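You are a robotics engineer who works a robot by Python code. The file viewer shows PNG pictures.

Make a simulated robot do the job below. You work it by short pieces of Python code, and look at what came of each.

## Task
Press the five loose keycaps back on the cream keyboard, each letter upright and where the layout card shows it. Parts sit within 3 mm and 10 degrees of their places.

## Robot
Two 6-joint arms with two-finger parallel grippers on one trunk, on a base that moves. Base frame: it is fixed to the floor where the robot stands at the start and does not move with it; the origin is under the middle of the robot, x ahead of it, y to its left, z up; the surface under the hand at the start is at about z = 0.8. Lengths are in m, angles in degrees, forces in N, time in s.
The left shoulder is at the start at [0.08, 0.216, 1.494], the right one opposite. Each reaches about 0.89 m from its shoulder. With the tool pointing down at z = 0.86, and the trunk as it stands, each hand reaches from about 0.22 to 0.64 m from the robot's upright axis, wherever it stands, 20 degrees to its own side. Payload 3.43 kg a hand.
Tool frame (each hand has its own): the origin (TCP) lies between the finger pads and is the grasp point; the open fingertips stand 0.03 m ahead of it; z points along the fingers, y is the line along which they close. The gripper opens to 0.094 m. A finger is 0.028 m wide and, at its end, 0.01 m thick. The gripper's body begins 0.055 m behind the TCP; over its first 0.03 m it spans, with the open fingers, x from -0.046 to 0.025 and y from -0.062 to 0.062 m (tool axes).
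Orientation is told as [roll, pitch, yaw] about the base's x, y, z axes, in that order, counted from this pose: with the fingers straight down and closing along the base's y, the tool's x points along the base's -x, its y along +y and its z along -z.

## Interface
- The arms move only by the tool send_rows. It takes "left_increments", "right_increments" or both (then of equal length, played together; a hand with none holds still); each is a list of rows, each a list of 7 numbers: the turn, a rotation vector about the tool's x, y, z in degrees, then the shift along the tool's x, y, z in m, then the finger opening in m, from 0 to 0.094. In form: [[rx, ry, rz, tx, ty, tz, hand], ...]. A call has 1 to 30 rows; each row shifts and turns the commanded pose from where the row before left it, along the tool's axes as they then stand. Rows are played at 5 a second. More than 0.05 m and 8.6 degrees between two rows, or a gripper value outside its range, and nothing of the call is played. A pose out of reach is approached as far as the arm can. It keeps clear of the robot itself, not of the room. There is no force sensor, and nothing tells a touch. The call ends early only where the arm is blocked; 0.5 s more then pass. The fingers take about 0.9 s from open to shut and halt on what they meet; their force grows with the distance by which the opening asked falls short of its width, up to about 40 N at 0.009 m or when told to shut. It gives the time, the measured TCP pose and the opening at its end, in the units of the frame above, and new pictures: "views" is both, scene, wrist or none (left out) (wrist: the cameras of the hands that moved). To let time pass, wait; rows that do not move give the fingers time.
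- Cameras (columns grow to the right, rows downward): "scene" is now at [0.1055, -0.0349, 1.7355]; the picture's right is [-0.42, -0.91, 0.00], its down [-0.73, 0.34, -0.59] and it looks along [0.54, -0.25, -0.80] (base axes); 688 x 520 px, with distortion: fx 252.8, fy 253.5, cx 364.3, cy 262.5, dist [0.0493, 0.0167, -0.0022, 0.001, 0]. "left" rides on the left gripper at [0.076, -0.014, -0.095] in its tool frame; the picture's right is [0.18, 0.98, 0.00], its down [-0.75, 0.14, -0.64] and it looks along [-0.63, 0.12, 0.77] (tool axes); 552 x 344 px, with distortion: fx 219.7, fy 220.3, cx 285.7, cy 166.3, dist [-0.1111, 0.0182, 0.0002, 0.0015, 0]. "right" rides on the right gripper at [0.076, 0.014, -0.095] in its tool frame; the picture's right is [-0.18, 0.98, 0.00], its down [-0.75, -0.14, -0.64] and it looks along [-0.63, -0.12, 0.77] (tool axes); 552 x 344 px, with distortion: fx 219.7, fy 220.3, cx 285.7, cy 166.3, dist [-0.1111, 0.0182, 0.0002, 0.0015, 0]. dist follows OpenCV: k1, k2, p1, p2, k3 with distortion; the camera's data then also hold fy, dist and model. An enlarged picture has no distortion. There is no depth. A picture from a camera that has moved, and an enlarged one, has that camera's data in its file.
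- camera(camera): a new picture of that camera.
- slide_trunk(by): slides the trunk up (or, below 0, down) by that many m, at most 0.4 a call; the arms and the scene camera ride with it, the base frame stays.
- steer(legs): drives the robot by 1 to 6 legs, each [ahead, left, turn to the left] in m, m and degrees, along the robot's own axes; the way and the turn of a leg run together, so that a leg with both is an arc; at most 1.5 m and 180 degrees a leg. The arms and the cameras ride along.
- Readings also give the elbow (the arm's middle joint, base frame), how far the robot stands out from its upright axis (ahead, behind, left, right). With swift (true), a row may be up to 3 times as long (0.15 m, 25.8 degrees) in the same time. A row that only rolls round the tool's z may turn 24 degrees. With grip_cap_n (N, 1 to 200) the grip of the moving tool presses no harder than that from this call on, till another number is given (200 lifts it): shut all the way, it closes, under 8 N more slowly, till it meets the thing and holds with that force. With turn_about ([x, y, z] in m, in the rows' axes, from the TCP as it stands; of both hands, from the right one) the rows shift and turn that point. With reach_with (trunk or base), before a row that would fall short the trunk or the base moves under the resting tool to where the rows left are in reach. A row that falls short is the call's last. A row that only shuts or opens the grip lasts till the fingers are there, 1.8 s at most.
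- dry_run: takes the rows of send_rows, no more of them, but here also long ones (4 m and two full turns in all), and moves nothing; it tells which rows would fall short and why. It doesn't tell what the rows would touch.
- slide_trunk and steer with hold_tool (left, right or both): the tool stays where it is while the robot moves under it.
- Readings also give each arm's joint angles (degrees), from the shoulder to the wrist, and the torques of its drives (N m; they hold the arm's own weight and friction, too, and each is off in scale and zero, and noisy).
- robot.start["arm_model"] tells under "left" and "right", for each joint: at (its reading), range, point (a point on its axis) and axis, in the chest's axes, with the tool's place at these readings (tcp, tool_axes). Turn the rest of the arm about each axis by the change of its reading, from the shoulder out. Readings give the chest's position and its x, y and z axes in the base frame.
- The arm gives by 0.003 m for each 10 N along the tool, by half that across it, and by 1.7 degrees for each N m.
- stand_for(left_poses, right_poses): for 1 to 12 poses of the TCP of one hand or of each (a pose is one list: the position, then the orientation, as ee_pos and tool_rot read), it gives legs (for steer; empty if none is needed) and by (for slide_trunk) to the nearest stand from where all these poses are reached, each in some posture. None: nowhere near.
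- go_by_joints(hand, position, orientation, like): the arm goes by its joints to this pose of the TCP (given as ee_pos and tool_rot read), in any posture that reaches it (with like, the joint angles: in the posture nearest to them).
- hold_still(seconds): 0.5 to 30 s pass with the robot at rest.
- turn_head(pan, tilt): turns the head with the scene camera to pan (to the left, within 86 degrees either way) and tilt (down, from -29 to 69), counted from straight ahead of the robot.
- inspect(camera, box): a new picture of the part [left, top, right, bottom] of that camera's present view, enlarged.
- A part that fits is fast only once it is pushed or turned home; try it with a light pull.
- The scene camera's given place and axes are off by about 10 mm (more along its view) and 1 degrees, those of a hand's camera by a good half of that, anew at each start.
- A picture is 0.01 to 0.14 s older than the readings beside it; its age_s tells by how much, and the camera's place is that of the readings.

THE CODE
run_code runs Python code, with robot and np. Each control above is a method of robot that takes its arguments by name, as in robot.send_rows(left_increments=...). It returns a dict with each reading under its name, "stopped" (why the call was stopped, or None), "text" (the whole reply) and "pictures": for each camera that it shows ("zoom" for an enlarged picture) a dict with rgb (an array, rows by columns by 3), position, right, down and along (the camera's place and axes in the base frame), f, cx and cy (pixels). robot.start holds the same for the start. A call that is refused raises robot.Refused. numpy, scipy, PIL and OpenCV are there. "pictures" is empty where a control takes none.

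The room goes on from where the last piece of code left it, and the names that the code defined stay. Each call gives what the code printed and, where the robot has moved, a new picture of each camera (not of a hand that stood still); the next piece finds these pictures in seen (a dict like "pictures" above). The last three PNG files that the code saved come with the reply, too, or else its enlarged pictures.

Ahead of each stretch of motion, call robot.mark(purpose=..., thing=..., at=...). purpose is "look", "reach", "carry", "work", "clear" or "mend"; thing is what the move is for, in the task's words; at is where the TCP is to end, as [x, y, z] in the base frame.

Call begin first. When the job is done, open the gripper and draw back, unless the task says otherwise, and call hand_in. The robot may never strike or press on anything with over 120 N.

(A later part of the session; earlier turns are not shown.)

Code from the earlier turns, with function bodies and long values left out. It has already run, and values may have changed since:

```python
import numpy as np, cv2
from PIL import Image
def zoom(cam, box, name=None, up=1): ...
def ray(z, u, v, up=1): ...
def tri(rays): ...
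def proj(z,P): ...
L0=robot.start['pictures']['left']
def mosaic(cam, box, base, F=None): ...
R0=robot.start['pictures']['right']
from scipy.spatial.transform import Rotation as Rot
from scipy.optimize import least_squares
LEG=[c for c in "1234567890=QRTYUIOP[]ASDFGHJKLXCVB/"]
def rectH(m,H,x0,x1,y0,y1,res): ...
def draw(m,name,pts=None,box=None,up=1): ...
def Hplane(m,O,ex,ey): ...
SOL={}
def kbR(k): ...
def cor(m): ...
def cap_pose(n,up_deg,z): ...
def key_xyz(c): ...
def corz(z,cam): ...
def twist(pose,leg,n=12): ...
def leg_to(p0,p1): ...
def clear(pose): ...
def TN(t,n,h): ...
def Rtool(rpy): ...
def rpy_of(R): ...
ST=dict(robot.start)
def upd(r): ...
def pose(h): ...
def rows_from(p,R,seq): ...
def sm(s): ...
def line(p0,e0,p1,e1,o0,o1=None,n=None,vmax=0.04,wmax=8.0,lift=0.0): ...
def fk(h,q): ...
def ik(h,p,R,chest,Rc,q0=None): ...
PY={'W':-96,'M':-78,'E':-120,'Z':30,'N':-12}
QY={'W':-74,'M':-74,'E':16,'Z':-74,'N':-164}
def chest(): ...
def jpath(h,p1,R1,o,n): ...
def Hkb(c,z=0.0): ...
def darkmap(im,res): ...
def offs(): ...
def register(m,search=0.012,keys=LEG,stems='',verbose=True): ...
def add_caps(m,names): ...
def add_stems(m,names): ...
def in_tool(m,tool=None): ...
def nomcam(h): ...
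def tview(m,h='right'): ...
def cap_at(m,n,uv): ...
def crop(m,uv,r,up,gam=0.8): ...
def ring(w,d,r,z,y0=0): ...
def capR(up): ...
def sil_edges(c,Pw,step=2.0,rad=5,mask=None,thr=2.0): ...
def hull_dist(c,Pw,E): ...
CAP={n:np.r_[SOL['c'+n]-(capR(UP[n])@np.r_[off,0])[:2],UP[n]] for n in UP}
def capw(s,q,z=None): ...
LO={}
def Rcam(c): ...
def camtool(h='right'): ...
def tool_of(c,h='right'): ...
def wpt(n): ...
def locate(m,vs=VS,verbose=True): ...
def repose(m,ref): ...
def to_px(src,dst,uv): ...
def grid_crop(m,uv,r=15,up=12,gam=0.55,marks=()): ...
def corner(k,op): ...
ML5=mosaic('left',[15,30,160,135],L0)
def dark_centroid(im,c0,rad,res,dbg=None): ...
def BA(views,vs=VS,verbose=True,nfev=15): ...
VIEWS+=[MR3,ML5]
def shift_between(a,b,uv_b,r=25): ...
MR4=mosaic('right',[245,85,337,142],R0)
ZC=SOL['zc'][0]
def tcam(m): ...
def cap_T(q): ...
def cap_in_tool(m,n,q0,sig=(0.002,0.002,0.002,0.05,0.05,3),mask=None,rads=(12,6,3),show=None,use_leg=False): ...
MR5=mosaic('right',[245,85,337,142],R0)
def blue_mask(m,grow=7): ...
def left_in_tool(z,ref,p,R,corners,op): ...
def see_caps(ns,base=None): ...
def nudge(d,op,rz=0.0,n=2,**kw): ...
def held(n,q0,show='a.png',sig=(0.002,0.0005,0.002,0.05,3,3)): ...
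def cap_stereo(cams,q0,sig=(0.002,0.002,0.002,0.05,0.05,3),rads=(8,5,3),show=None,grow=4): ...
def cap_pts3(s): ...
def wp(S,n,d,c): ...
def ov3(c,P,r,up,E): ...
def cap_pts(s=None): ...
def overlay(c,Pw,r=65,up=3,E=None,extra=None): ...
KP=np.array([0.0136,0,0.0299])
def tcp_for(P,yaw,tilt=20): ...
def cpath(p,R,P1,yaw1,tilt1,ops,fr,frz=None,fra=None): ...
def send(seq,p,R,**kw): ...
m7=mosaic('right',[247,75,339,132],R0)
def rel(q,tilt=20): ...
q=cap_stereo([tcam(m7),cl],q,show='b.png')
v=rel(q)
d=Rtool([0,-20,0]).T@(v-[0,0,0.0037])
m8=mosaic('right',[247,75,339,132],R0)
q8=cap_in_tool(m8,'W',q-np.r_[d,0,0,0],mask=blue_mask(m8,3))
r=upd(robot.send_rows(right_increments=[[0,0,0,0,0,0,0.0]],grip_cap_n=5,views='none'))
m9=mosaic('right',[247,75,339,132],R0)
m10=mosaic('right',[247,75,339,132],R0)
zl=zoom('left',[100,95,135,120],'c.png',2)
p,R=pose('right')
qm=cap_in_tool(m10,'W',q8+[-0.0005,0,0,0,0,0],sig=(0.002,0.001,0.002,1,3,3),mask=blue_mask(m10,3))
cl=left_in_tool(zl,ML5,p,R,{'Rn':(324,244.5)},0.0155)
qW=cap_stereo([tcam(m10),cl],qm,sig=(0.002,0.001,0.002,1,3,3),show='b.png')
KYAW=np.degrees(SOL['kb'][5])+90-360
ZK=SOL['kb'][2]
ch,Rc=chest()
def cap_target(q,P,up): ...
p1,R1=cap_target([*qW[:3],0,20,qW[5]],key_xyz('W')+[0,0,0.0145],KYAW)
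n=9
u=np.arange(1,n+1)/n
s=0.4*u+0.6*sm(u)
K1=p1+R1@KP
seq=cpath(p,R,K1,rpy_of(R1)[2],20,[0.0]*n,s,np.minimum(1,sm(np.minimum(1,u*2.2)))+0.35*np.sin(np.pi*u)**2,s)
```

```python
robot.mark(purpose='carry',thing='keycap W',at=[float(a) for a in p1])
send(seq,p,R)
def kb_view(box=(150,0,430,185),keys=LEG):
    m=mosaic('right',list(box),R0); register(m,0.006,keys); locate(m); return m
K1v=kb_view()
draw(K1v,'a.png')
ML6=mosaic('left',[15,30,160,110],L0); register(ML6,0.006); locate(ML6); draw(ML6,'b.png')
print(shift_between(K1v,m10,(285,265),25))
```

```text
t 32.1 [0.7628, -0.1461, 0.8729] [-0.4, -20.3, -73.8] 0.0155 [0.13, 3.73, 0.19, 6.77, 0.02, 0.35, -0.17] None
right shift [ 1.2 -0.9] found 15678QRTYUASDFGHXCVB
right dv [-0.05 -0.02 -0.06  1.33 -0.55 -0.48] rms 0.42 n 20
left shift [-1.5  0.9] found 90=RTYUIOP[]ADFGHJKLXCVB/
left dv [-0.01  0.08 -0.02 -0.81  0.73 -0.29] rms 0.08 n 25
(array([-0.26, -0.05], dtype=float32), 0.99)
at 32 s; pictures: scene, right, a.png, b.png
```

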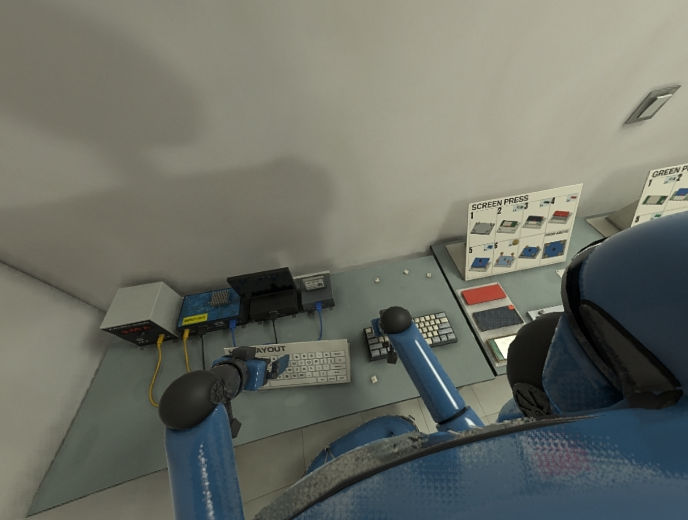

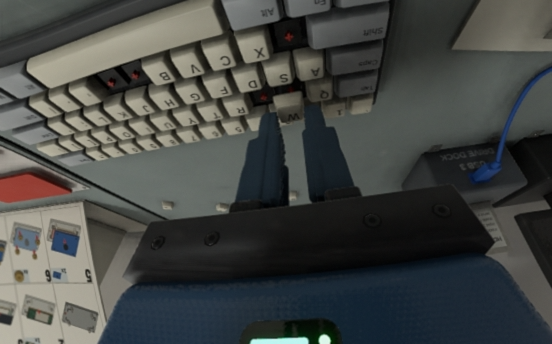

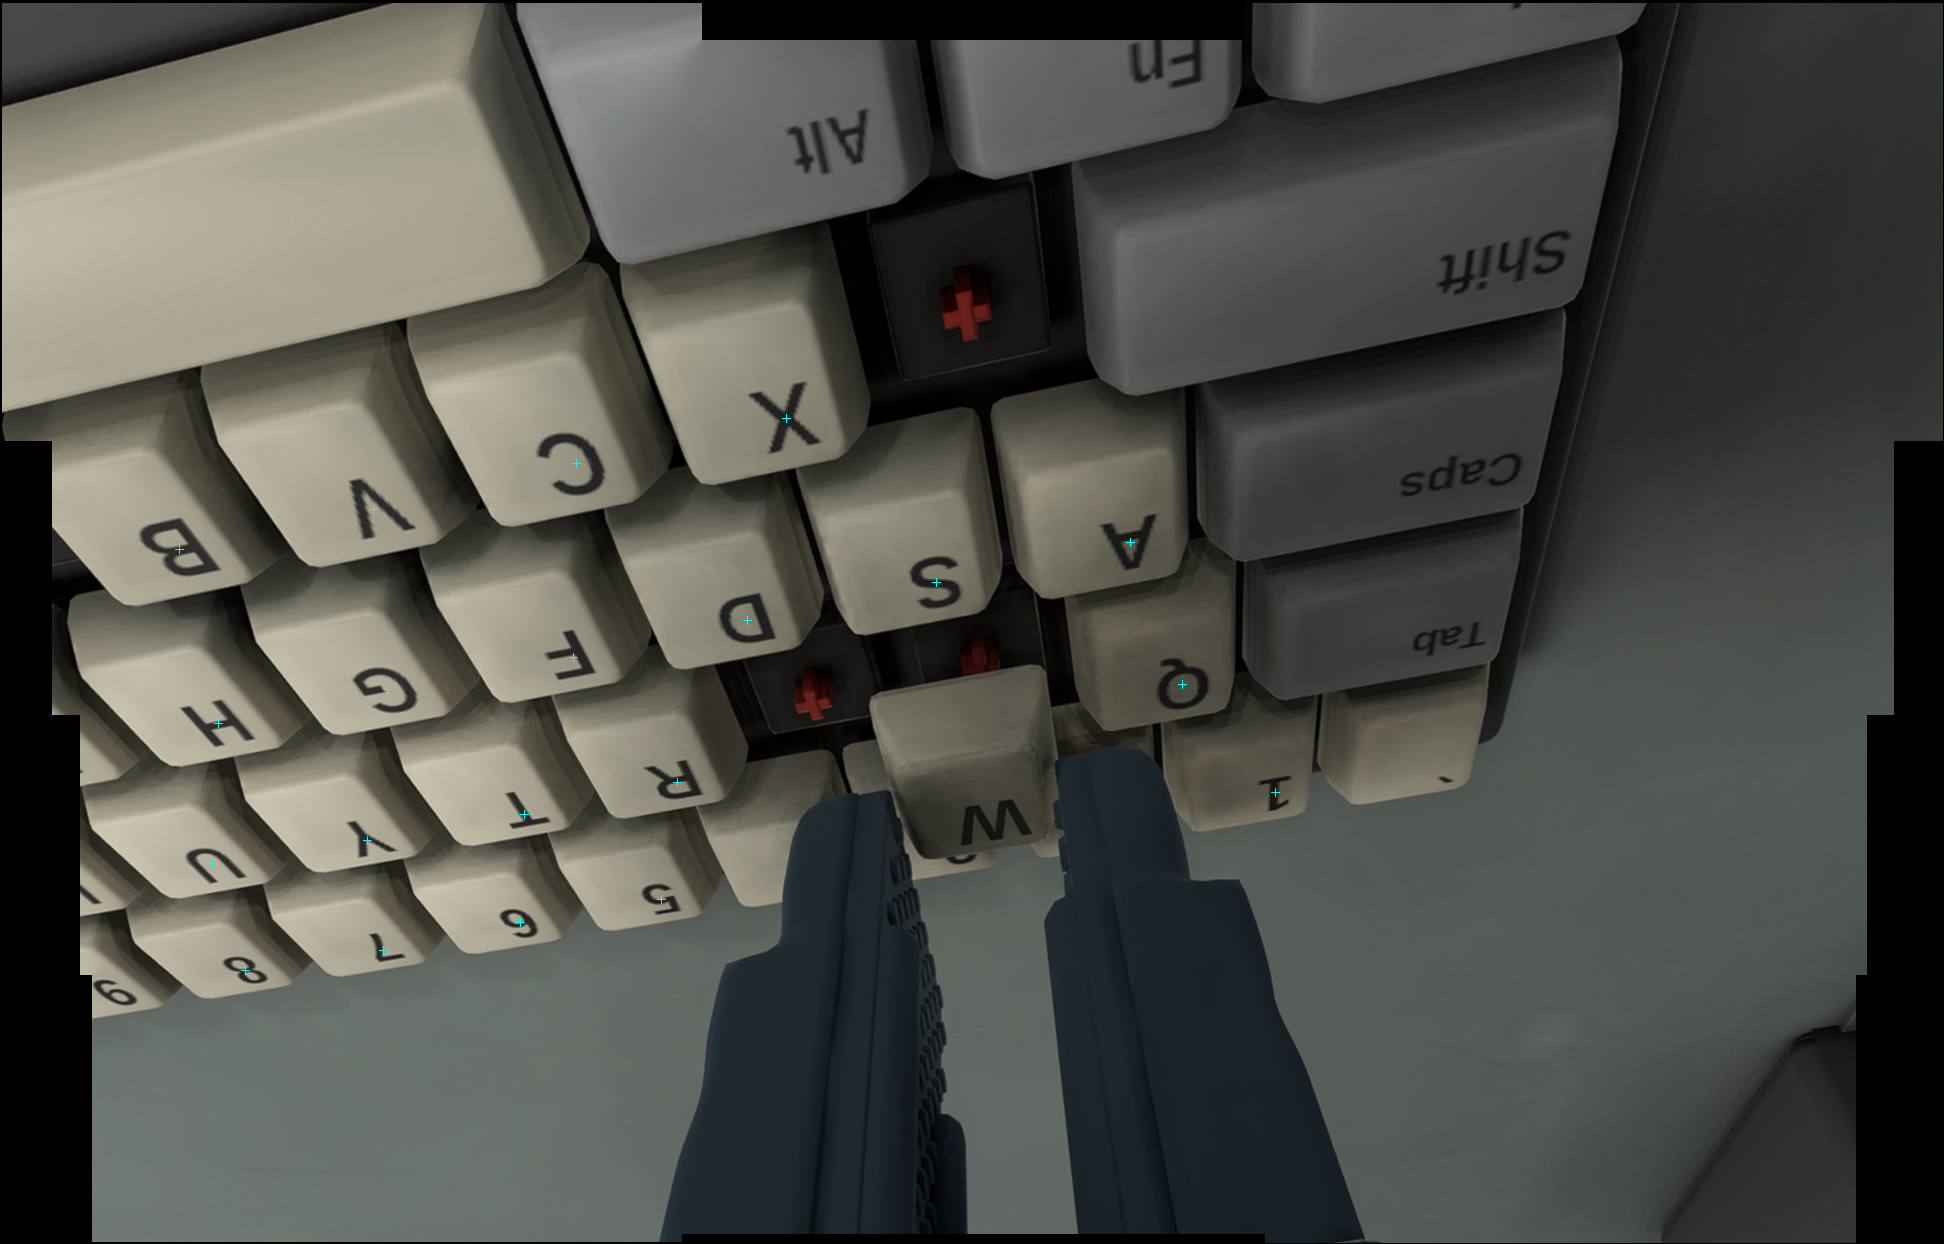

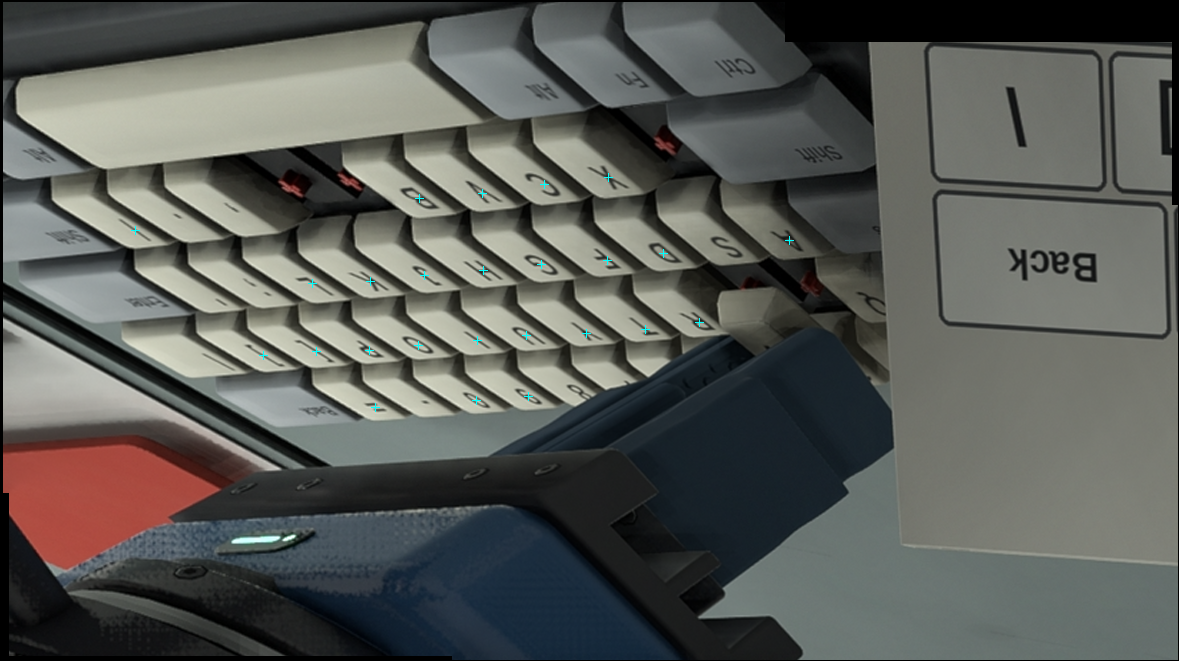

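```python
add_stems(K1v,'ZE'); add_stems(ML6,'M'); print()
VIEWS+=[K1v,ML6]
r=BA(VIEWS,verbose=False); print({k:np.round(SOL[k]*1000,2) for k in('he_right','fin','hs','zc')},SOL['kb'])
KYAW=np.degrees(SOL['kb'][5])+90-360; ZK=SOL['kb'][2]; ZC=SOL['zc'][0]
c=cor(K1v); print({k:np.round(proj(c,wpt(k))-v,1).tolist() for k,v in K1v['obs'].items()})
def kb_rel(P,n): return kbR(SOL['kb']).T@(np.array(P)-key_xyz(n))
def report(m,q,n):
    p,R=tool_of(cor(m)); t,Rq=cap_T(q); Rw=R@Rq
    e=kb_rel(p+R@t,n); b=kb_rel(p+R@(t+Rq@[0,0,-0.0085]),n)
    ang=Rot.from_matrix(kbR(SOL['kb']).T@Rw).as_euler('xyz',degrees=True)
    print('cap top vs home (right,up,high) mm',np.round(e*1000,2),'foot',np.round(b[:2]*1000,2),'angles',np.round(ang,1),'| low corner above keys %.2f'%(1000*((p+R@KP)[2]-ZK)),'tool',np.round(rpy_of(R),2))
    return p,R,e
for hh in (8.4,8.7,9.0):
    CP=cap_pts3(np.array([17.85,17.45,13.98,2.45+hh-8.4,hh,1.1])/1000)
    qm=cap_in_tool(m10,'W',[*qW[:3],0,19.7,0],sig=(0.002,0.001,0.002,1,0.05,3),mask=blue_mask(m10,3),rads=(5,3)); report(K1v,qm,'W')
CP=cap_pts3(np.array([17.85,17.45,13.98,2.75,8.7,1.1])/1000)
qm=cap_in_tool(m10,'W',[*qW[:3],0,19.7,0],sig=(0.002,0.001,0.002,1,0.05,3),mask=blue_mask(m10,3),rads=(5,3))
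p,R,e=report(K1v,qm,'W'); t,Rq=cap_T(qm); Pw=(CP@Rq.T+t)@R.T+p
stem=lambda n:[(key_xyz(n)-[0,0,SOL['hs'][0]]+kbR(SOL['kb'])@a,key_xyz(n)-[0,0,SOL['hs'][0]]-kbR(SOL['kb'])@a) for a in ([0.002,0,0],[0,0.002,0])]
Image.fromarray(np.hstack([overlay(c,Pw,130,3),overlay(cor(ML6),Pw,65,6)])).save('a.png')
Image.fromarray(np.hstack([grid_crop(K1v,proj(c,wpt(k)),45,5,0.7,[proj(c,wpt(k))]) for k in('sZ','sE','sW')])).save('b.png')
```

```text
stem Z [-0.8 -0.1]; stem E [-0.4  0.6]; stem M [1.2 0.5]; 
{'he_right': array([-1.11, -0.96,  4.49, -4.95,  4.3 ,  0.42]), 'fin': array([13.64,  0.84, 29.97]), 'hs': array([5.31]), 'zc': array([809.65])} [ 0.6758 -0.1497  0.8303 -0.0003  0.0001  3.4228]
{'1': [-0.3, 0.1], '5': [0.1, 0.1], '6': [-0.0, -0.0], '7': [0.2, -0.0], '8': [-0.1, -0.2], 'Q': [-0.1, 0.1], 'R': [0.2, 0.3], 'T': [0.4, 0.7], 'Y': [0.1, 0.1], 'U': [-0.3, -0.4], 'A': [0.0, -0.3], 'S': [0.0, -0.0], 'D': [-0.4, -0.4], 'F': [0.1, 0.1], 'G': [-0.1, -0.1], 'H': [0.0, 0.0], 'X': [-0.1, -0.2], 'C': [-0.1, -0.3], 'V': [0.8, 0.6], 'B': [-0.6, -0.1], 'sZ': [0.4, 0.3], 'sE': [0.3, -0.6]}
cap W in tool mm [12.91  0.23 24.72] deg [ 0.48 19.69 -0.55] rms 0.64 n 249 legend res mm [ 0.24 -0.43]
cap top vs home (right,up,high) mm [ 1.69 -2.26 15.74] foot [ 1.8  -2.18] angles [ 0.5 -0.8 -0.6] | low corner above keys 10.64 tool [ -0.29 -20.22 -73.85]
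cap W in tool mm [12.38  0.12 25.59] deg [-0.14 19.71 -0.09] rms 0.61 n 253 legend res mm [ 0.19 -0.32]
cap top vs home (right,up,high) mm [ 1.81 -1.46 15.1 ] foot [ 1.83 -1.38] angles [ 0.5 -0.1 -0.2] | low corner above keys 10.64 tool [ -0.29 -20.22 -73.85]
cap W in tool mm [11.86  0.01 26.47] deg [-0.5  19.72  0.08] rms 0.76 n 256 legend res mm [ 0.14 -0.22]
cap top vs home (right,up,high) mm [ 1.92 -0.66 14.46] foot [ 1.89 -0.59] angles [0.5 0.2 0. ] | low corner above keys 10.64 tool [ -0.29 -20.22 -73.85]
cap W in tool mm [12.38  0.12 25.59] deg [-0.14 19.71 -0.09] rms 0.61 n 253 legend res mm [ 0.19 -0.32]
cap top vs home (right,up,high) mm [ 1.81 -1.46 15.1 ] foot [ 1.83 -1.38] angles [ 0.5 -0.1 -0.2] | low corner above keys 10.64 tool [ -0.29 -20.22 -73.85]
at 32 s; pictures: a.png, b.png
```

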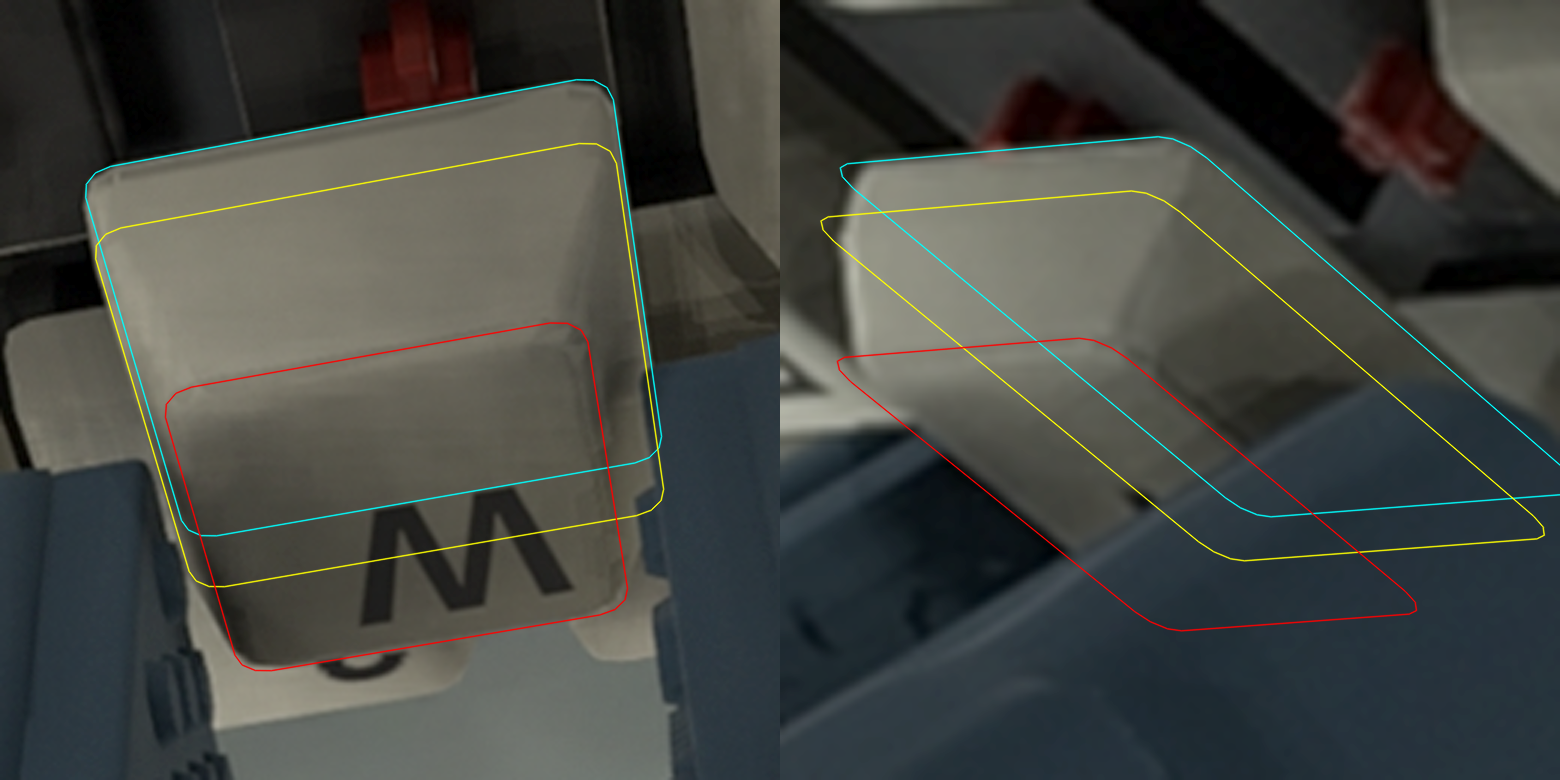

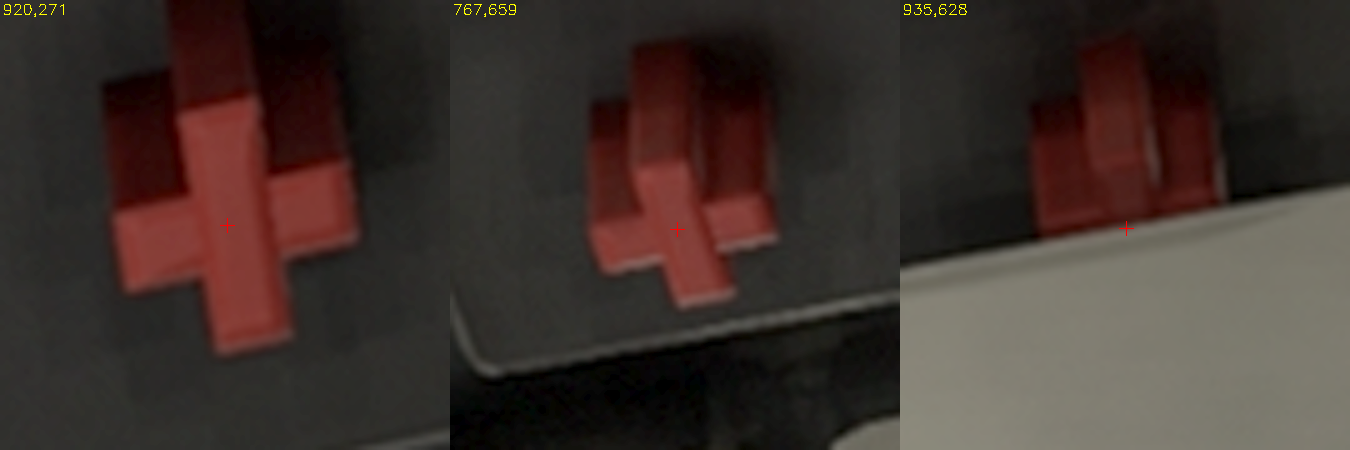

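```python
def cap_pts4(s):
    b,k,t,hk,h,rr,bev=s
    return np.array(ring(b,b,rr,-h)+ring(k,k,rr,-h+hk)+ring(t,t,rr,-bev)+ring(t-2*bev,t-2*bev,max(rr-bev,2e-4),0))
clK=in_tool(cor(ML6),tool_of(cor(K1v))); clK.pop('f32',None)
def dark_out(c,Pw,thr=62):
    ce=proj(c,Pw).mean(0); g=cv2.GaussianBlur(cv2.cvtColor(c['rgb'],cv2.COLOR_RGB2GRAY),(0,0),1)
    def f(p):
        o=p+(p-ce)/np.linalg.norm(p-ce)*6; i=p-(p-ce)/np.linalg.norm(p-ce)*6
        return g[int(o[1]),int(o[0])]<thr and g[int(i[1]),int(i[0])]>thr+10
    return f
cr=tcam(m10); bm=blue_mask(m10,3)
S4=np.array([17.95,17.5,14.2,2.8,8.9,1.1,0.5]); S40=S4.copy(); q=np.array([11.86,0.0,26.47,0,19.7,0]); q00=q.copy()
def P4(S,q): 
    t,Rq=cap_T(np.r_[q[:3]/1000,q[3:]]); return cap_pts4(S/1000)@Rq.T+t
for rad in (4,3,2.5):
    Er=sil_edges(cr,P4(S4,q),step=1.5,rad=rad,mask=bm,thr=1.0); El=sil_edges(clK,P4(S4,q),step=1.0,rad=rad,mask=dark_out(clK,P4(S4,q)),thr=3)
    Ek=sil_edges(tcam(K1v),P4(S4,q),step=1.5,rad=rad,mask=dark_out(tcam(K1v),P4(S4,q),50),thr=2)
    def f(x):
        P=P4(x[:7],x[7:]); return np.r_[hull_dist(cr,P,Er),hull_dist(tcam(K1v),P,Ek),2*hull_dist(clK,P,El),(x[:7]-S40)/np.array([.1,.1,.2,.2,.3,.2,.1])*2,(x[10:]-q00[3:])/np.array([0.3,0.2,1])*2]
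    r=least_squares(f,np.r_[S4,q],loss='soft_l1',f_scale=0.7); S4=r.x[:7]; q=r.x[7:]
    print(np.round(S4,2),np.round(q,2),len(Er),len(Ek),len(El))
qW=np.r_[q[:3]/1000,q[3:]]; CP=cap_pts4(S4/1000); report(K1v,qW,'W'); rel(qW)
Image.fromarray(np.hstack([overlay(cr,P4(S4,q),130,3,Er),overlay(clK,P4(S4,q),65,6,El)])).save('a.png')
for mm,q0,nm in ((m10,qW,'held'),(m7,[0.0118,-0.001,0.0289,0,19.8,0],'m7 stereo 11.8,-1.04,28.9'),(MR4,[0,-0.0007,0.0427,0,0,0],'hover 0.03,-0.72,42.7'),(MR5,[-0.0005,0.0006,0.029,0,0,0],'-0.67,0.63,29.4')):
    print(nm); cap_in_tool(mm,'W',q0,mask=blue_mask(mm,3),rads=(5,3))
```

```text
[18.11 17.49 14.29  2.84  8.95  1.6   0.49] [11.95  0.07 25.96  0.48 19.7  -0.69] 353 184 78
[18.11 17.48 14.3   2.8   8.95  1.63  0.49] [11.96  0.07 25.95  0.47 19.73 -0.66] 349 192 80
[18.11 17.49 14.28  2.81  8.96  1.61  0.49] [11.95  0.07 25.94  0.48 19.72 -0.67] 353 194 80
cap top vs home (right,up,high) mm [ 1.85 -0.94 14.93] foot [ 1.97 -0.86] angles [ 0.5 -0.8 -0.7] | low corner above keys 10.64 tool [ -0.29 -20.22 -73.85]
cap top from low corner: ahead 0.19 left 0.07 up 4.29
held
cap W in tool mm [11.96  0.1  25.92] deg [ 0.48 19.72 -0.52] rms 0.63 n 255 legend res mm [ 0.17 -0.  ]
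m7 stereo 11.8,-1.04,28.9
cap W in tool mm [11.62 -1.06 28.74] deg [ 0.   19.8  -0.04] rms 0.67 n 285 legend res mm [0.1  0.08]
hover 0.03,-0.72,42.7
cap W in tool mm [-0.17 -0.74 42.7 ] deg [ 0.   -0.   -0.06] rms 0.42 n 258 legend res mm [0.14 0.01]
-0.67,0.63,29.4
cap W in tool mm [-0.66  0.64 28.9 ] deg [ 0.   -0.   -0.12] rms 0.36 n 274 legend res mm [0.12 0.01]
at 32 s; pictures: a.png
```

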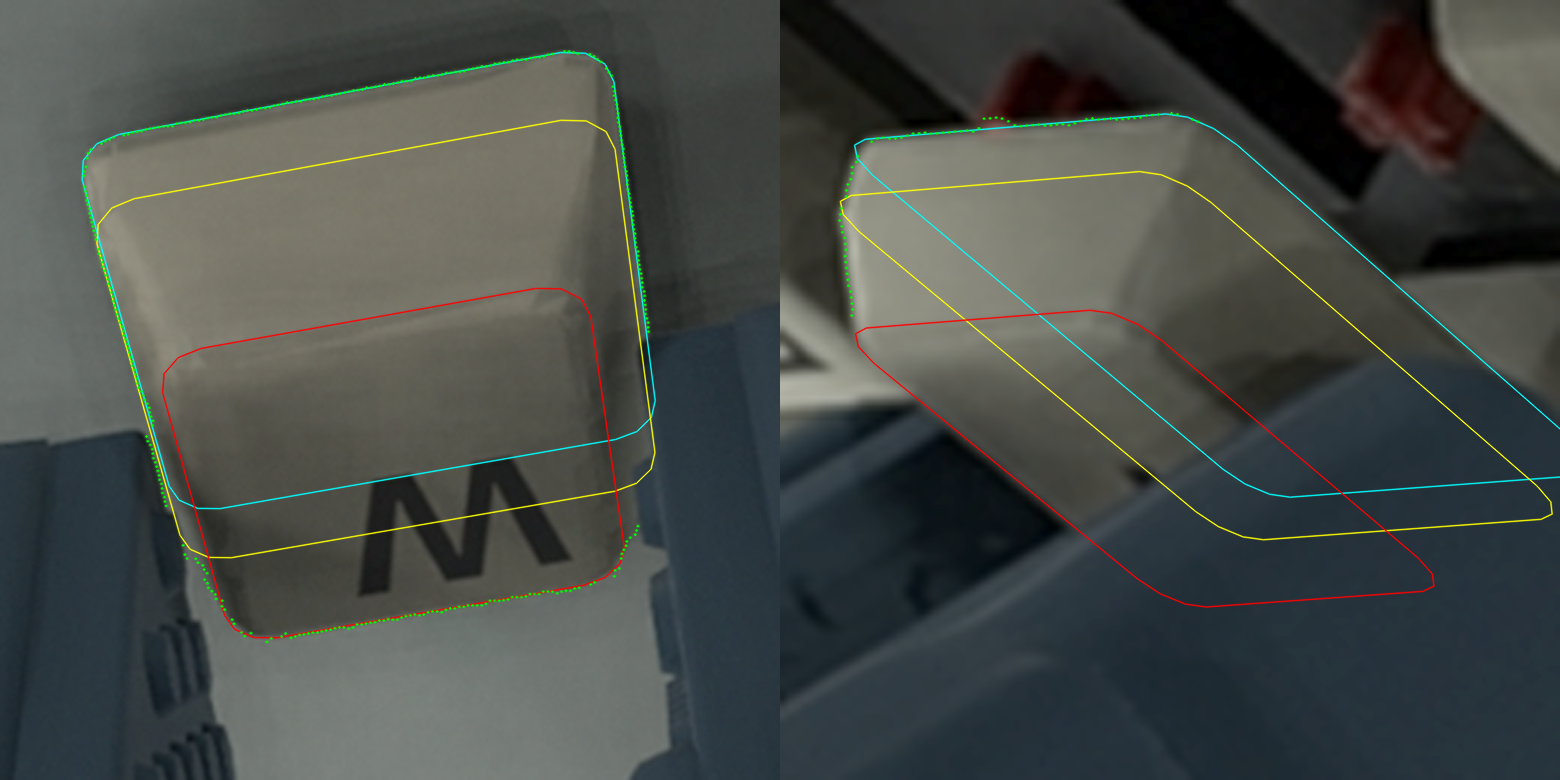

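```python
def kmove(m,dk,op,dyaw=0.0,fr=(0.45,0.85,1.0),frz=None,**kw):
    """shift by dk (keyboard axes), turning about the low corner"""
    p,R=tool_of(cor(m)); e=rpy_of(R); K=p+R@KP; d=kbR(SOL['kb'])@np.array(dk); seq=[]; frz=frz or fr
    ops=op if isinstance(op,(list,tuple)) else [op]*len(fr)
    for a,b,o in zip(fr,frz,ops):
        Rr=Rtool(e+[0,0,dyaw*a]); seq.append((K+d*[a,a,b]-Rr@KP,Rr,o))
    return send(seq,p,R,**kw)
def kb_view(box=(205,20,375,135),keys=LEG):
    m=mosaic('right',list(box),R0); register(m,0.005,keys,verbose=False); locate(m,vs=(np.radians(0.1),0.0015)); return m
robot.mark(purpose='carry',thing='keycap W',at=[float(a) for a in cap_target(qW,key_xyz('W')+[0,0,0.0052],KYAW)[0]])
kmove(K1v,[-0.0019,0.0009,-0.0065],0.0,dyaw=0.4,fr=(0.6,1,1),frz=(0.3,0.75,1))
K2v=kb_view(); print(shift_between(K2v,m10,(285,265),25)); p,R,e=report(K2v,qW,'W')
draw(K2v,'a.png')
```

```text
t 33.0 [0.7662, -0.146, 0.8666] [-0.1, -20.1, -73.4] 0.0155 [0.4, 3.33, 0.1, 6.98, 0.02, 0.22, -0.19] None
right dv [-0.02  0.04  0.02  0.47 -0.4   0.06] rms 0.22 n 10
(array([-0.42,  0.13], dtype=float32), 0.98)
cap top vs home (right,up,high) mm [-0.5   0.71  8.37] foot [-0.39  0.78] angles [ 0.5 -0.7 -0.2] | low corner above keys 4.09 tool [ -0.25 -20.17 -73.32]
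at 33 s; pictures: scene, right, a.png
```

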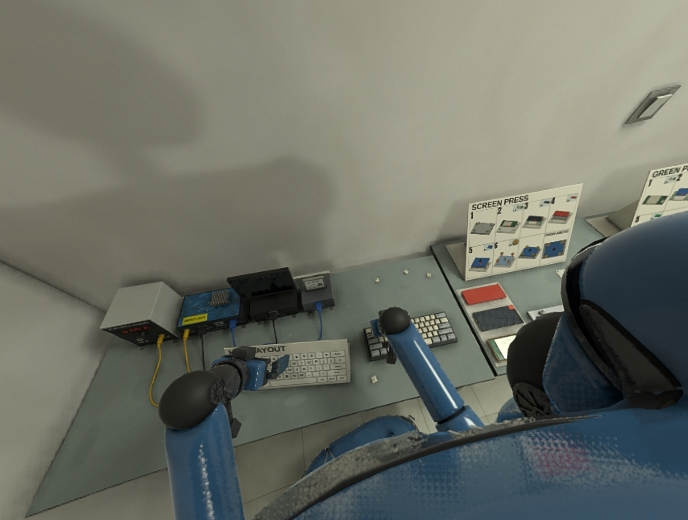

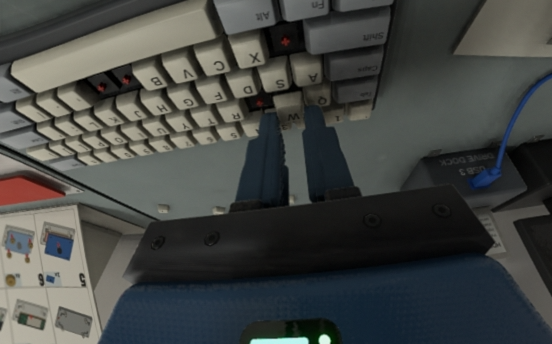

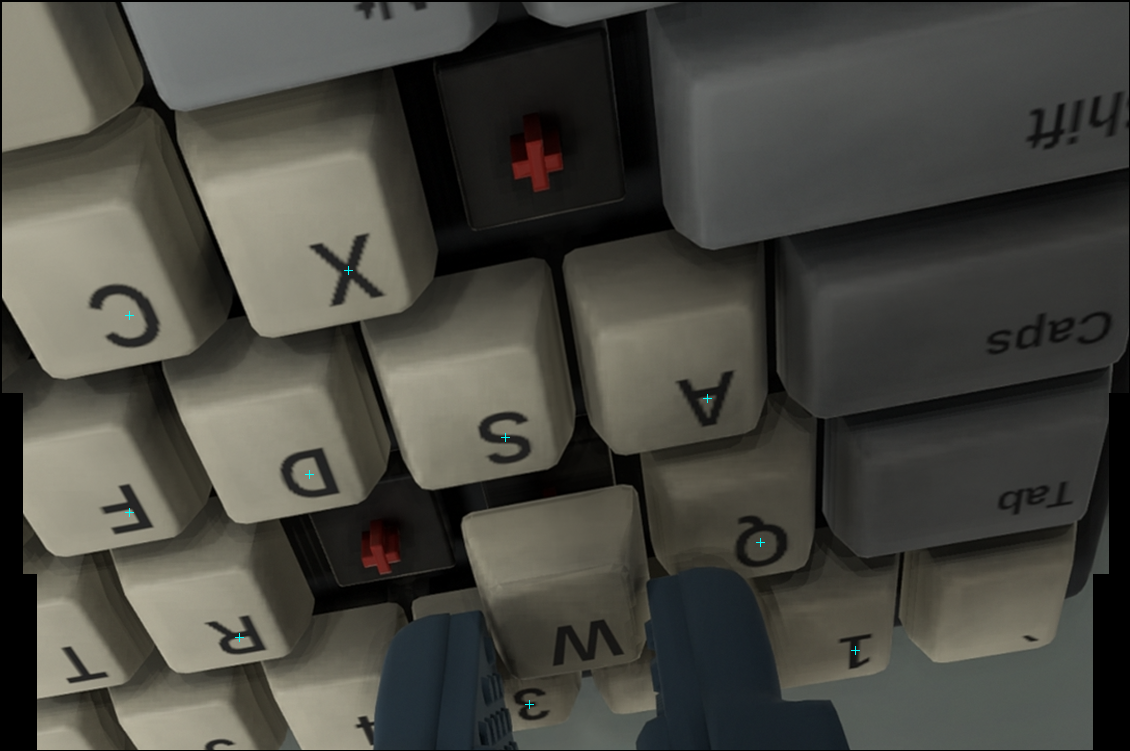

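```python
kmove(K2v,[0.0004,-0.0007,-0.0032],0.0,fr=(0.7,1),frz=(0.5,1))
K3v=kb_view(); print(shift_between(K3v,m10,(285,265),25)); p,R,e=report(K3v,qW,'W')
draw(K3v,'a.png')
zl=zoom('left',[75,50,125,85],'c.png',2)
```

```text
t 33.6 [0.7647, -0.1466, 0.8649] [-0.1, -20.1, -73.4] 0.0155 [0.02, 4.57, 0.2, 6.62, -0.15, 0.36, -0.11] None
right dv [ 0.01  0.05  0.05 -0.09  0.88  0.22] rms 0.19 n 7
(array([-0.42,  0.11], dtype=float32), 0.978)
cap top vs home (right,up,high) mm [ 0.39 -0.42  5.89] foot [ 0.5  -0.34] angles [ 0.6 -0.7 -0.2] | low corner above keys 1.60 tool [ -0.28 -20.25 -73.32]
at 34 s; pictures: scene, a.png, c.png
```

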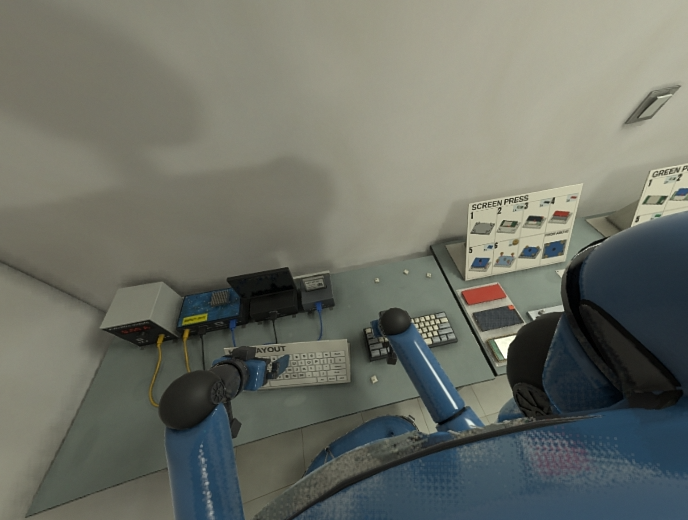

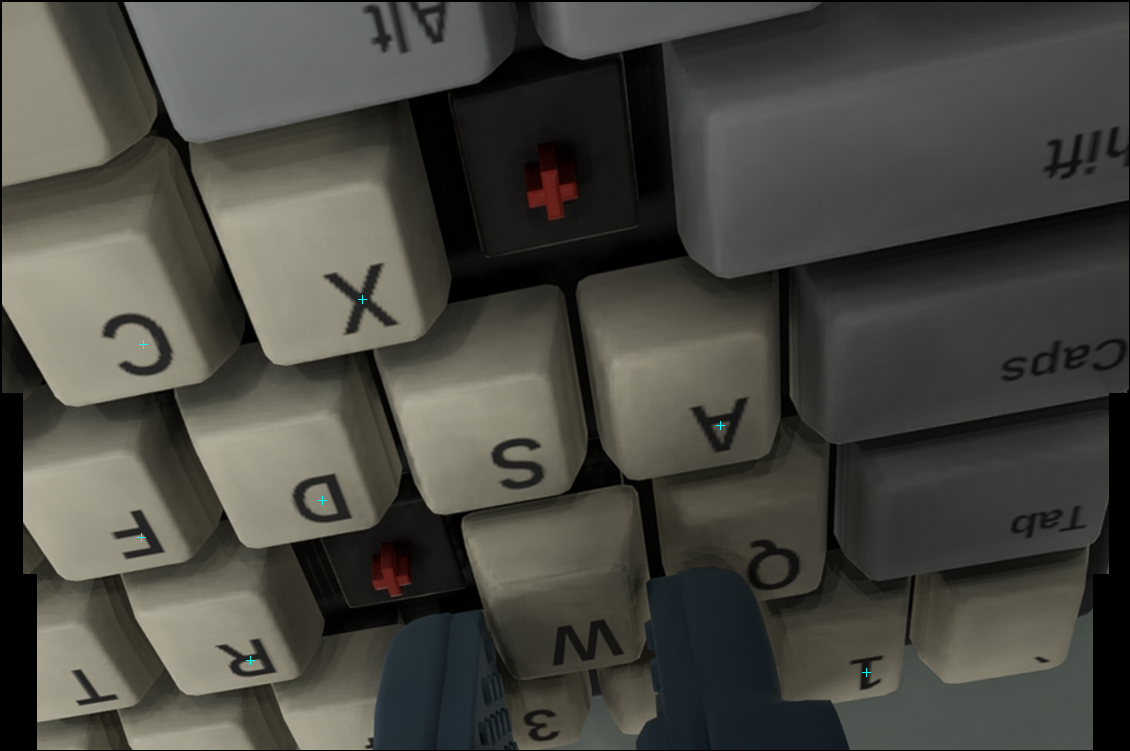

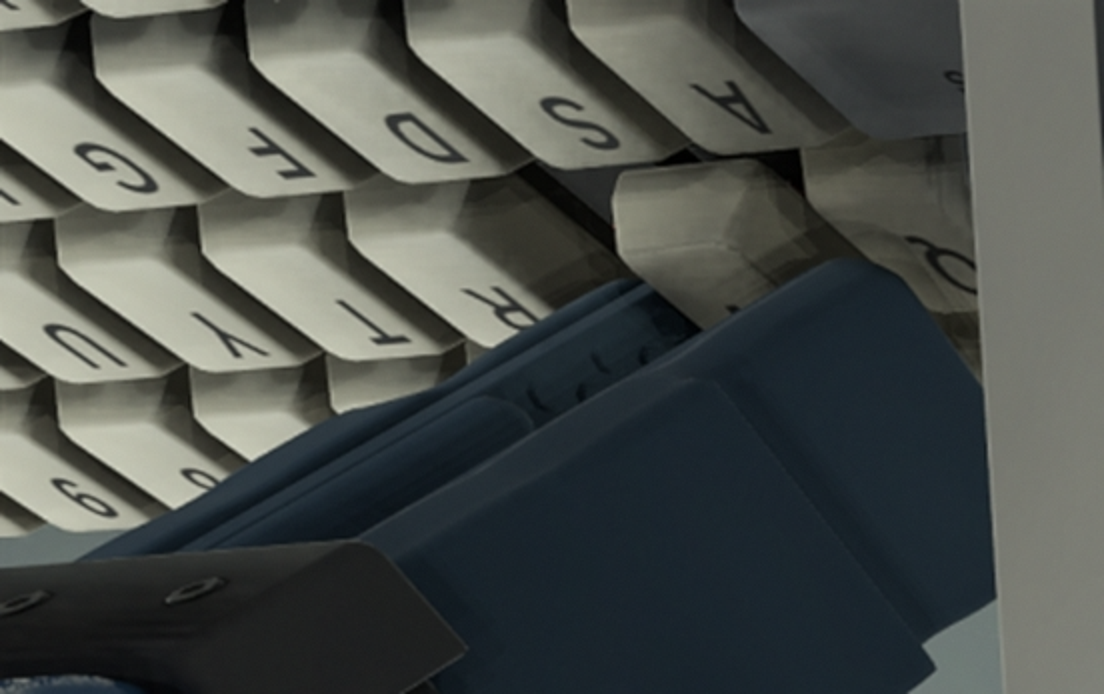

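```python
kmove(K3v,[-0.0002,0.0001,-0.0011],0.0,fr=(1,))
K4v=kb_view(box=(170,20,375,140)); print(shift_between(K4v,m10,(285,265),25)); p,R,e=report(K4v,qW,'W')
```

```text
t 34.1 [0.7641, -0.146, 0.8629] [-0.1, -20.1, -73.4] 0.0155 [0.17, 3.85, 0.16, 6.29, 0.07, 0.34, -0.12] None
right dv [-0.02  0.03  0.02 -1.2   0.72  1.54] rms 0.56 n 14
(array([-0.12, -0.12], dtype=float32), 0.982)
cap top vs home (right,up,high) mm [ 0.44 -0.21  4.14] foot [ 0.55 -0.14] angles [ 0.5 -0.7 -0.3] | low corner above keys -0.14 tool [ -0.26 -20.22 -73.37]
at 34 s; pictures: scene, 239_zoom.png, 240_zoom.png, 241_zoom.png
```

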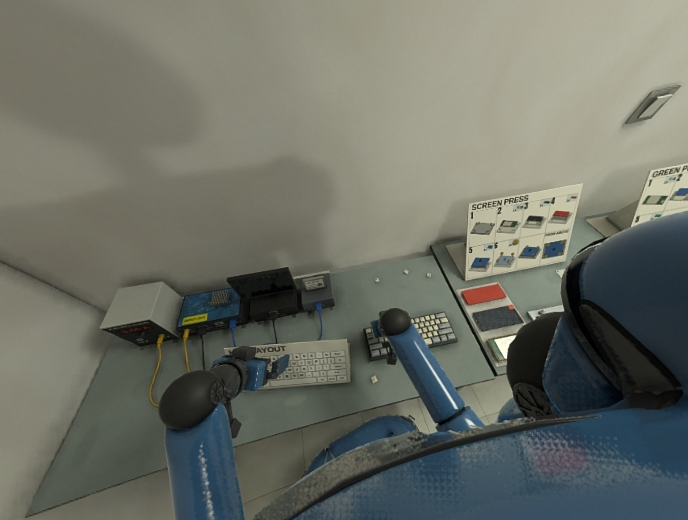

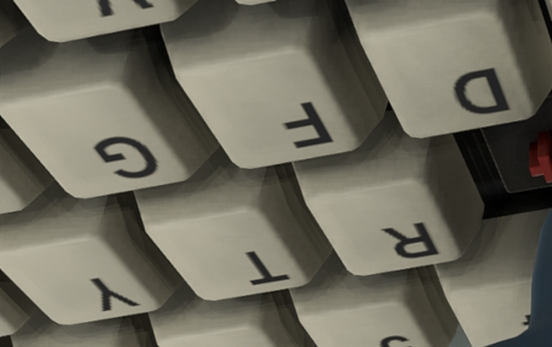

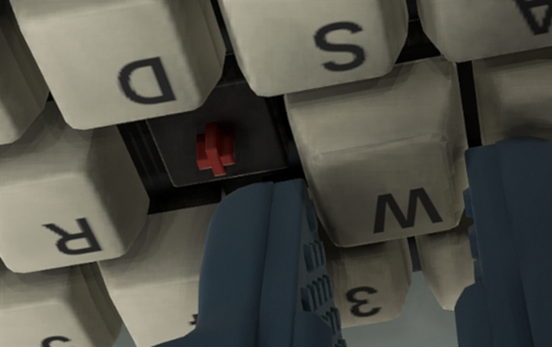

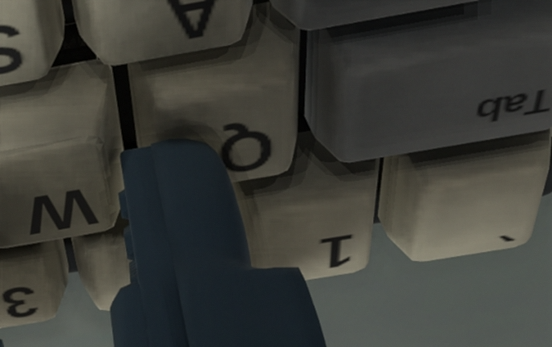

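```python
c=cor(K4v); print({k:np.round(proj(c,wpt(k))-v,1).tolist() for k,v in K4v['obs'].items()})
p,R=tool_of(c); up=R.T@[0,0,1.0]
robot.mark(purpose='clear',thing='keycap W',at=[float(a) for a in p+[0,0,0.008]])
rows=[[0,0,0,0,0,0,0.020]]+[[0,0,0,*[float(a) for a in up*0.004],0.020]]*2
r=upd(robot.send_rows(right_increments=rows,views='none')); print(ST['clock'],ST['right_ee_pos'],ST['right_opening'])
K5v=kb_view(box=(170,20,375,140)); draw(K5v,'a.png')
zl=zoom('left',[75,50,125,85],'c.png',2)
```

```text
{'1': [0.3, -0.3], '3': [-0.1, -0.4], 'Q': [-1.9, 1.4], 'R': [0.0, 0.1], 'T': [0.4, 0.4], 'Y': [0.1, -0.1], 'A': [0.5, -0.6], 'S': [0.7, 0.3], 'D': [-0.1, -0.1], 'F': [-0.1, 0.1], 'G': [-0.3, -0.1], 'X': [0.2, -0.3], 'C': [-0.6, -0.6], 'V': [0.1, 0.3]}
35.3 [0.7653, -0.1451, 0.8701] 0.0199
right dv [ 0.02 -0.05  0.04  0.47  0.26  1.54] rms 0.29 n 15
at 35 s; pictures: scene, right, a.png, c.png
```

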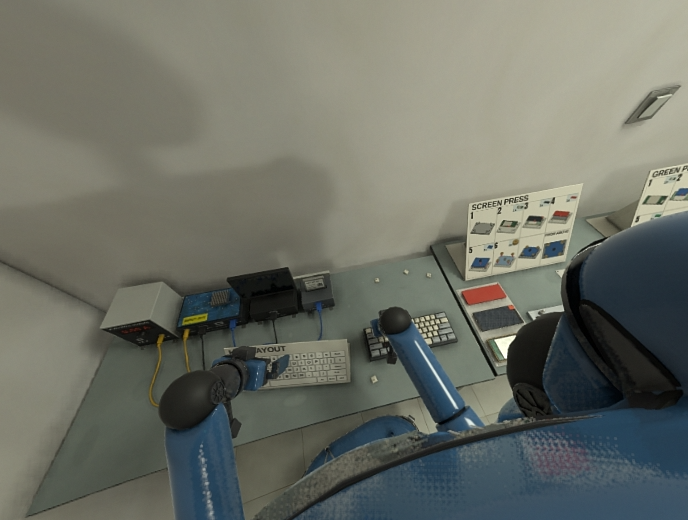

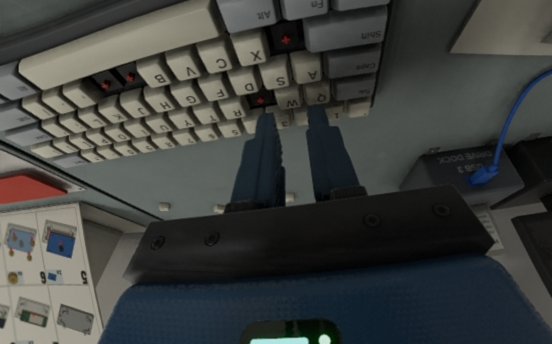

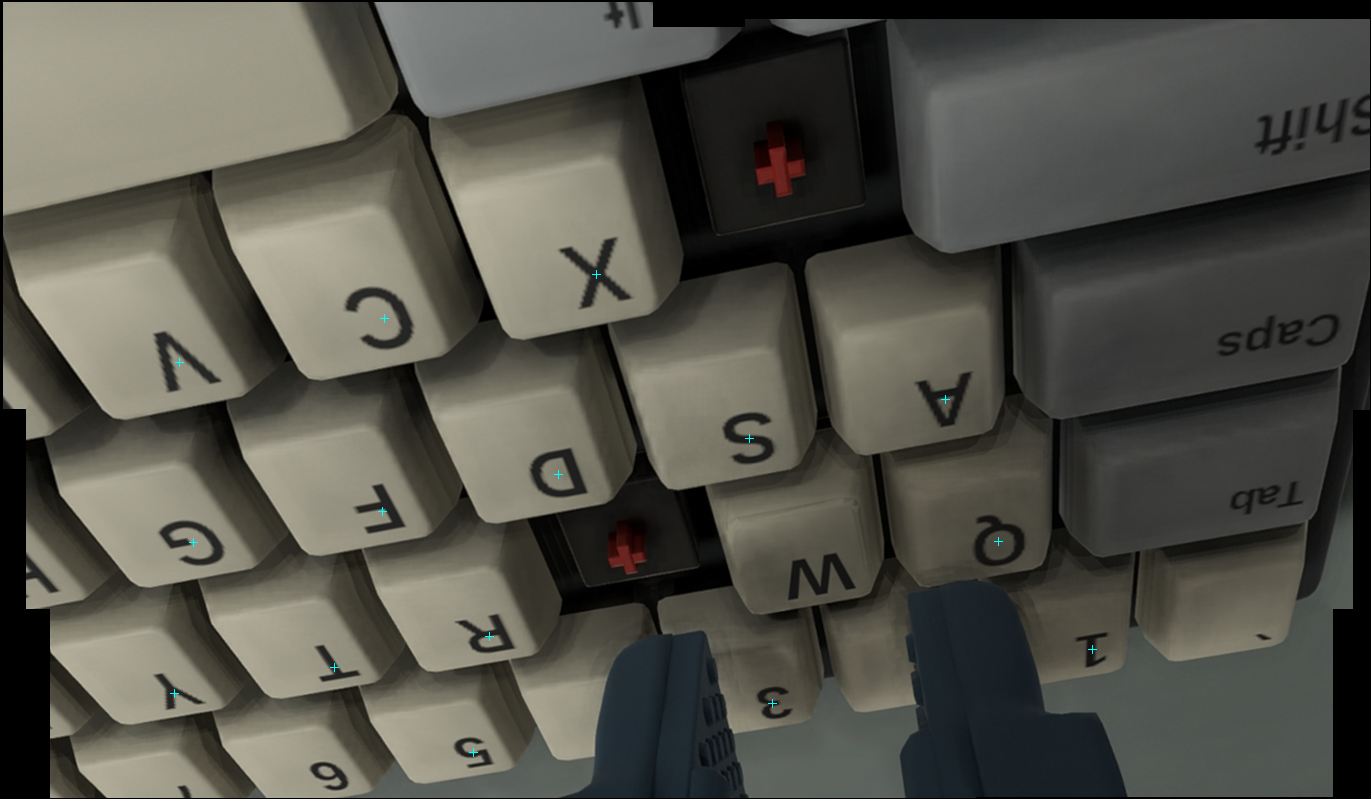

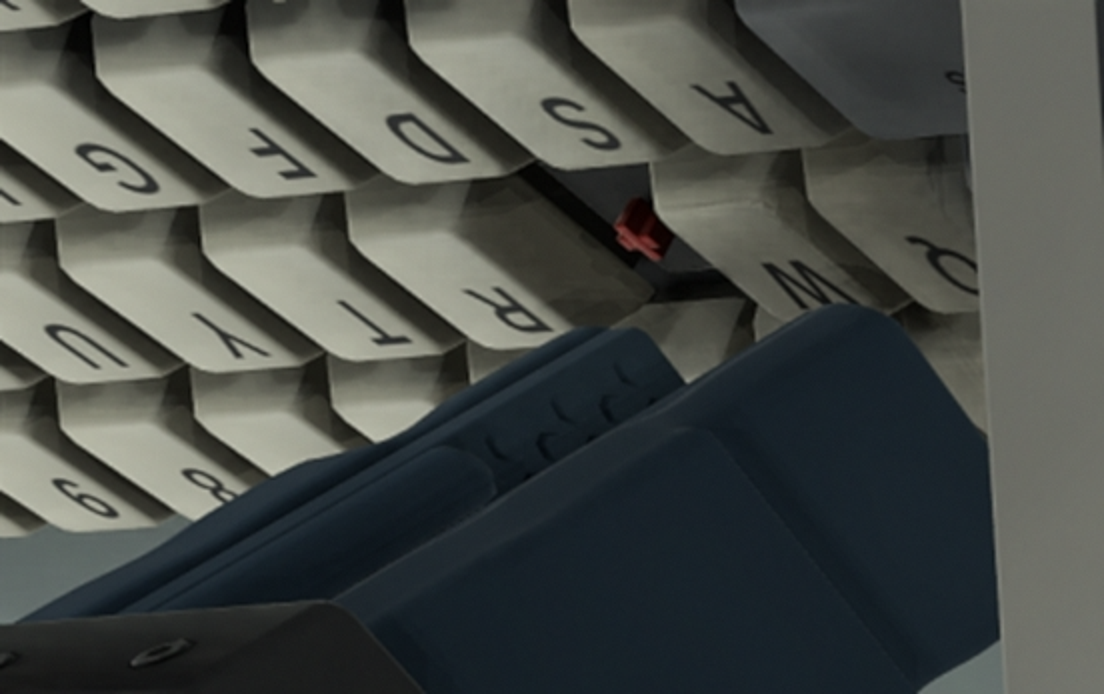

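```python
LO['W']=np.array([-0.00147,0.00232])
def legend_hit(m,n,hs=(0,0.0015,0.003)):
    c=cor(m); Rk=kbR(SOL['kb'])
    for h in hs:
        O=key_xyz(n)+Rk@np.r_[LO[n],h]; H=Hplane(c,O,Rk[:,0],Rk[:,1]); im=rectH(c,H,-0.006,0.006+1e-9,-0.006,0.006+1e-9,0.0001)
        q=dark_centroid(im,np.array([60,60.]),0.0022,0.0001)
        if q is not None:
            v=H@np.array([-0.006+q[0]*1e-4,0.006-q[1]*1e-4,1]); return ray(c,*(v[:2]/v[2]))
def seat(n,ms):
    rs=[legend_hit(m,n) for m in ms]; rs=[a for a in rs if a is not None]; Rk=kbR(SOL['kb']); O=key_xyz(n)+Rk@np.r_[LO[n],0]
    for p,d in rs:
        pk,dk=Rk.T@(p-O),Rk.T@d; s=-(pk[:2]@dk[:2])/(dk[:2]@dk[:2]); print(n,'if centred: off (right,up,high)',np.round((pk+s*dk)*1000,2),' if level:',np.round((pk-dk*pk[2]/dk[2])[:2]*1000,2))
    if len(rs)>1: X,e=tri(rs); print(n,'triangulated',np.round(Rk.T@(X-O)*1000,2),np.round(np.array(e)*1000,2))
seat('W',[K5v,])
seat('W',[K5v,K5v][:1])
def key_overlay(m,n,dz=0,r=130,up=3):
    Rk=kbR(SOL['kb']); return overlay(cor(m),(CP+[0,0,dz])@Rk.T+key_xyz(n),r,up)
ML7=mosaic('left',[15,30,130,90],L0); register(ML7,0.005,verbose=False); locate(ML7)
Image.fromarray(np.vstack([np.hstack([key_overlay(K5v,'W'),key_overlay(ML7,'W',0,65,6)]),np.hstack([key_overlay(K5v,'Q'),key_overlay(ML7,'R',0,65,6)])])).save('a.png')
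```

```text
W if centred: off (right,up,high) [-0.34  0.02 -0.05]  if level: [-0.35 -0.03]
W if centred: off (right,up,high) [-0.34  0.02 -0.05]  if level: [-0.35 -0.03]
left dv [ 0.01  0.07 -0.03 -0.53  0.4  -0.07] rms 0.1 n 26
at 35 s; pictures: a.png
```

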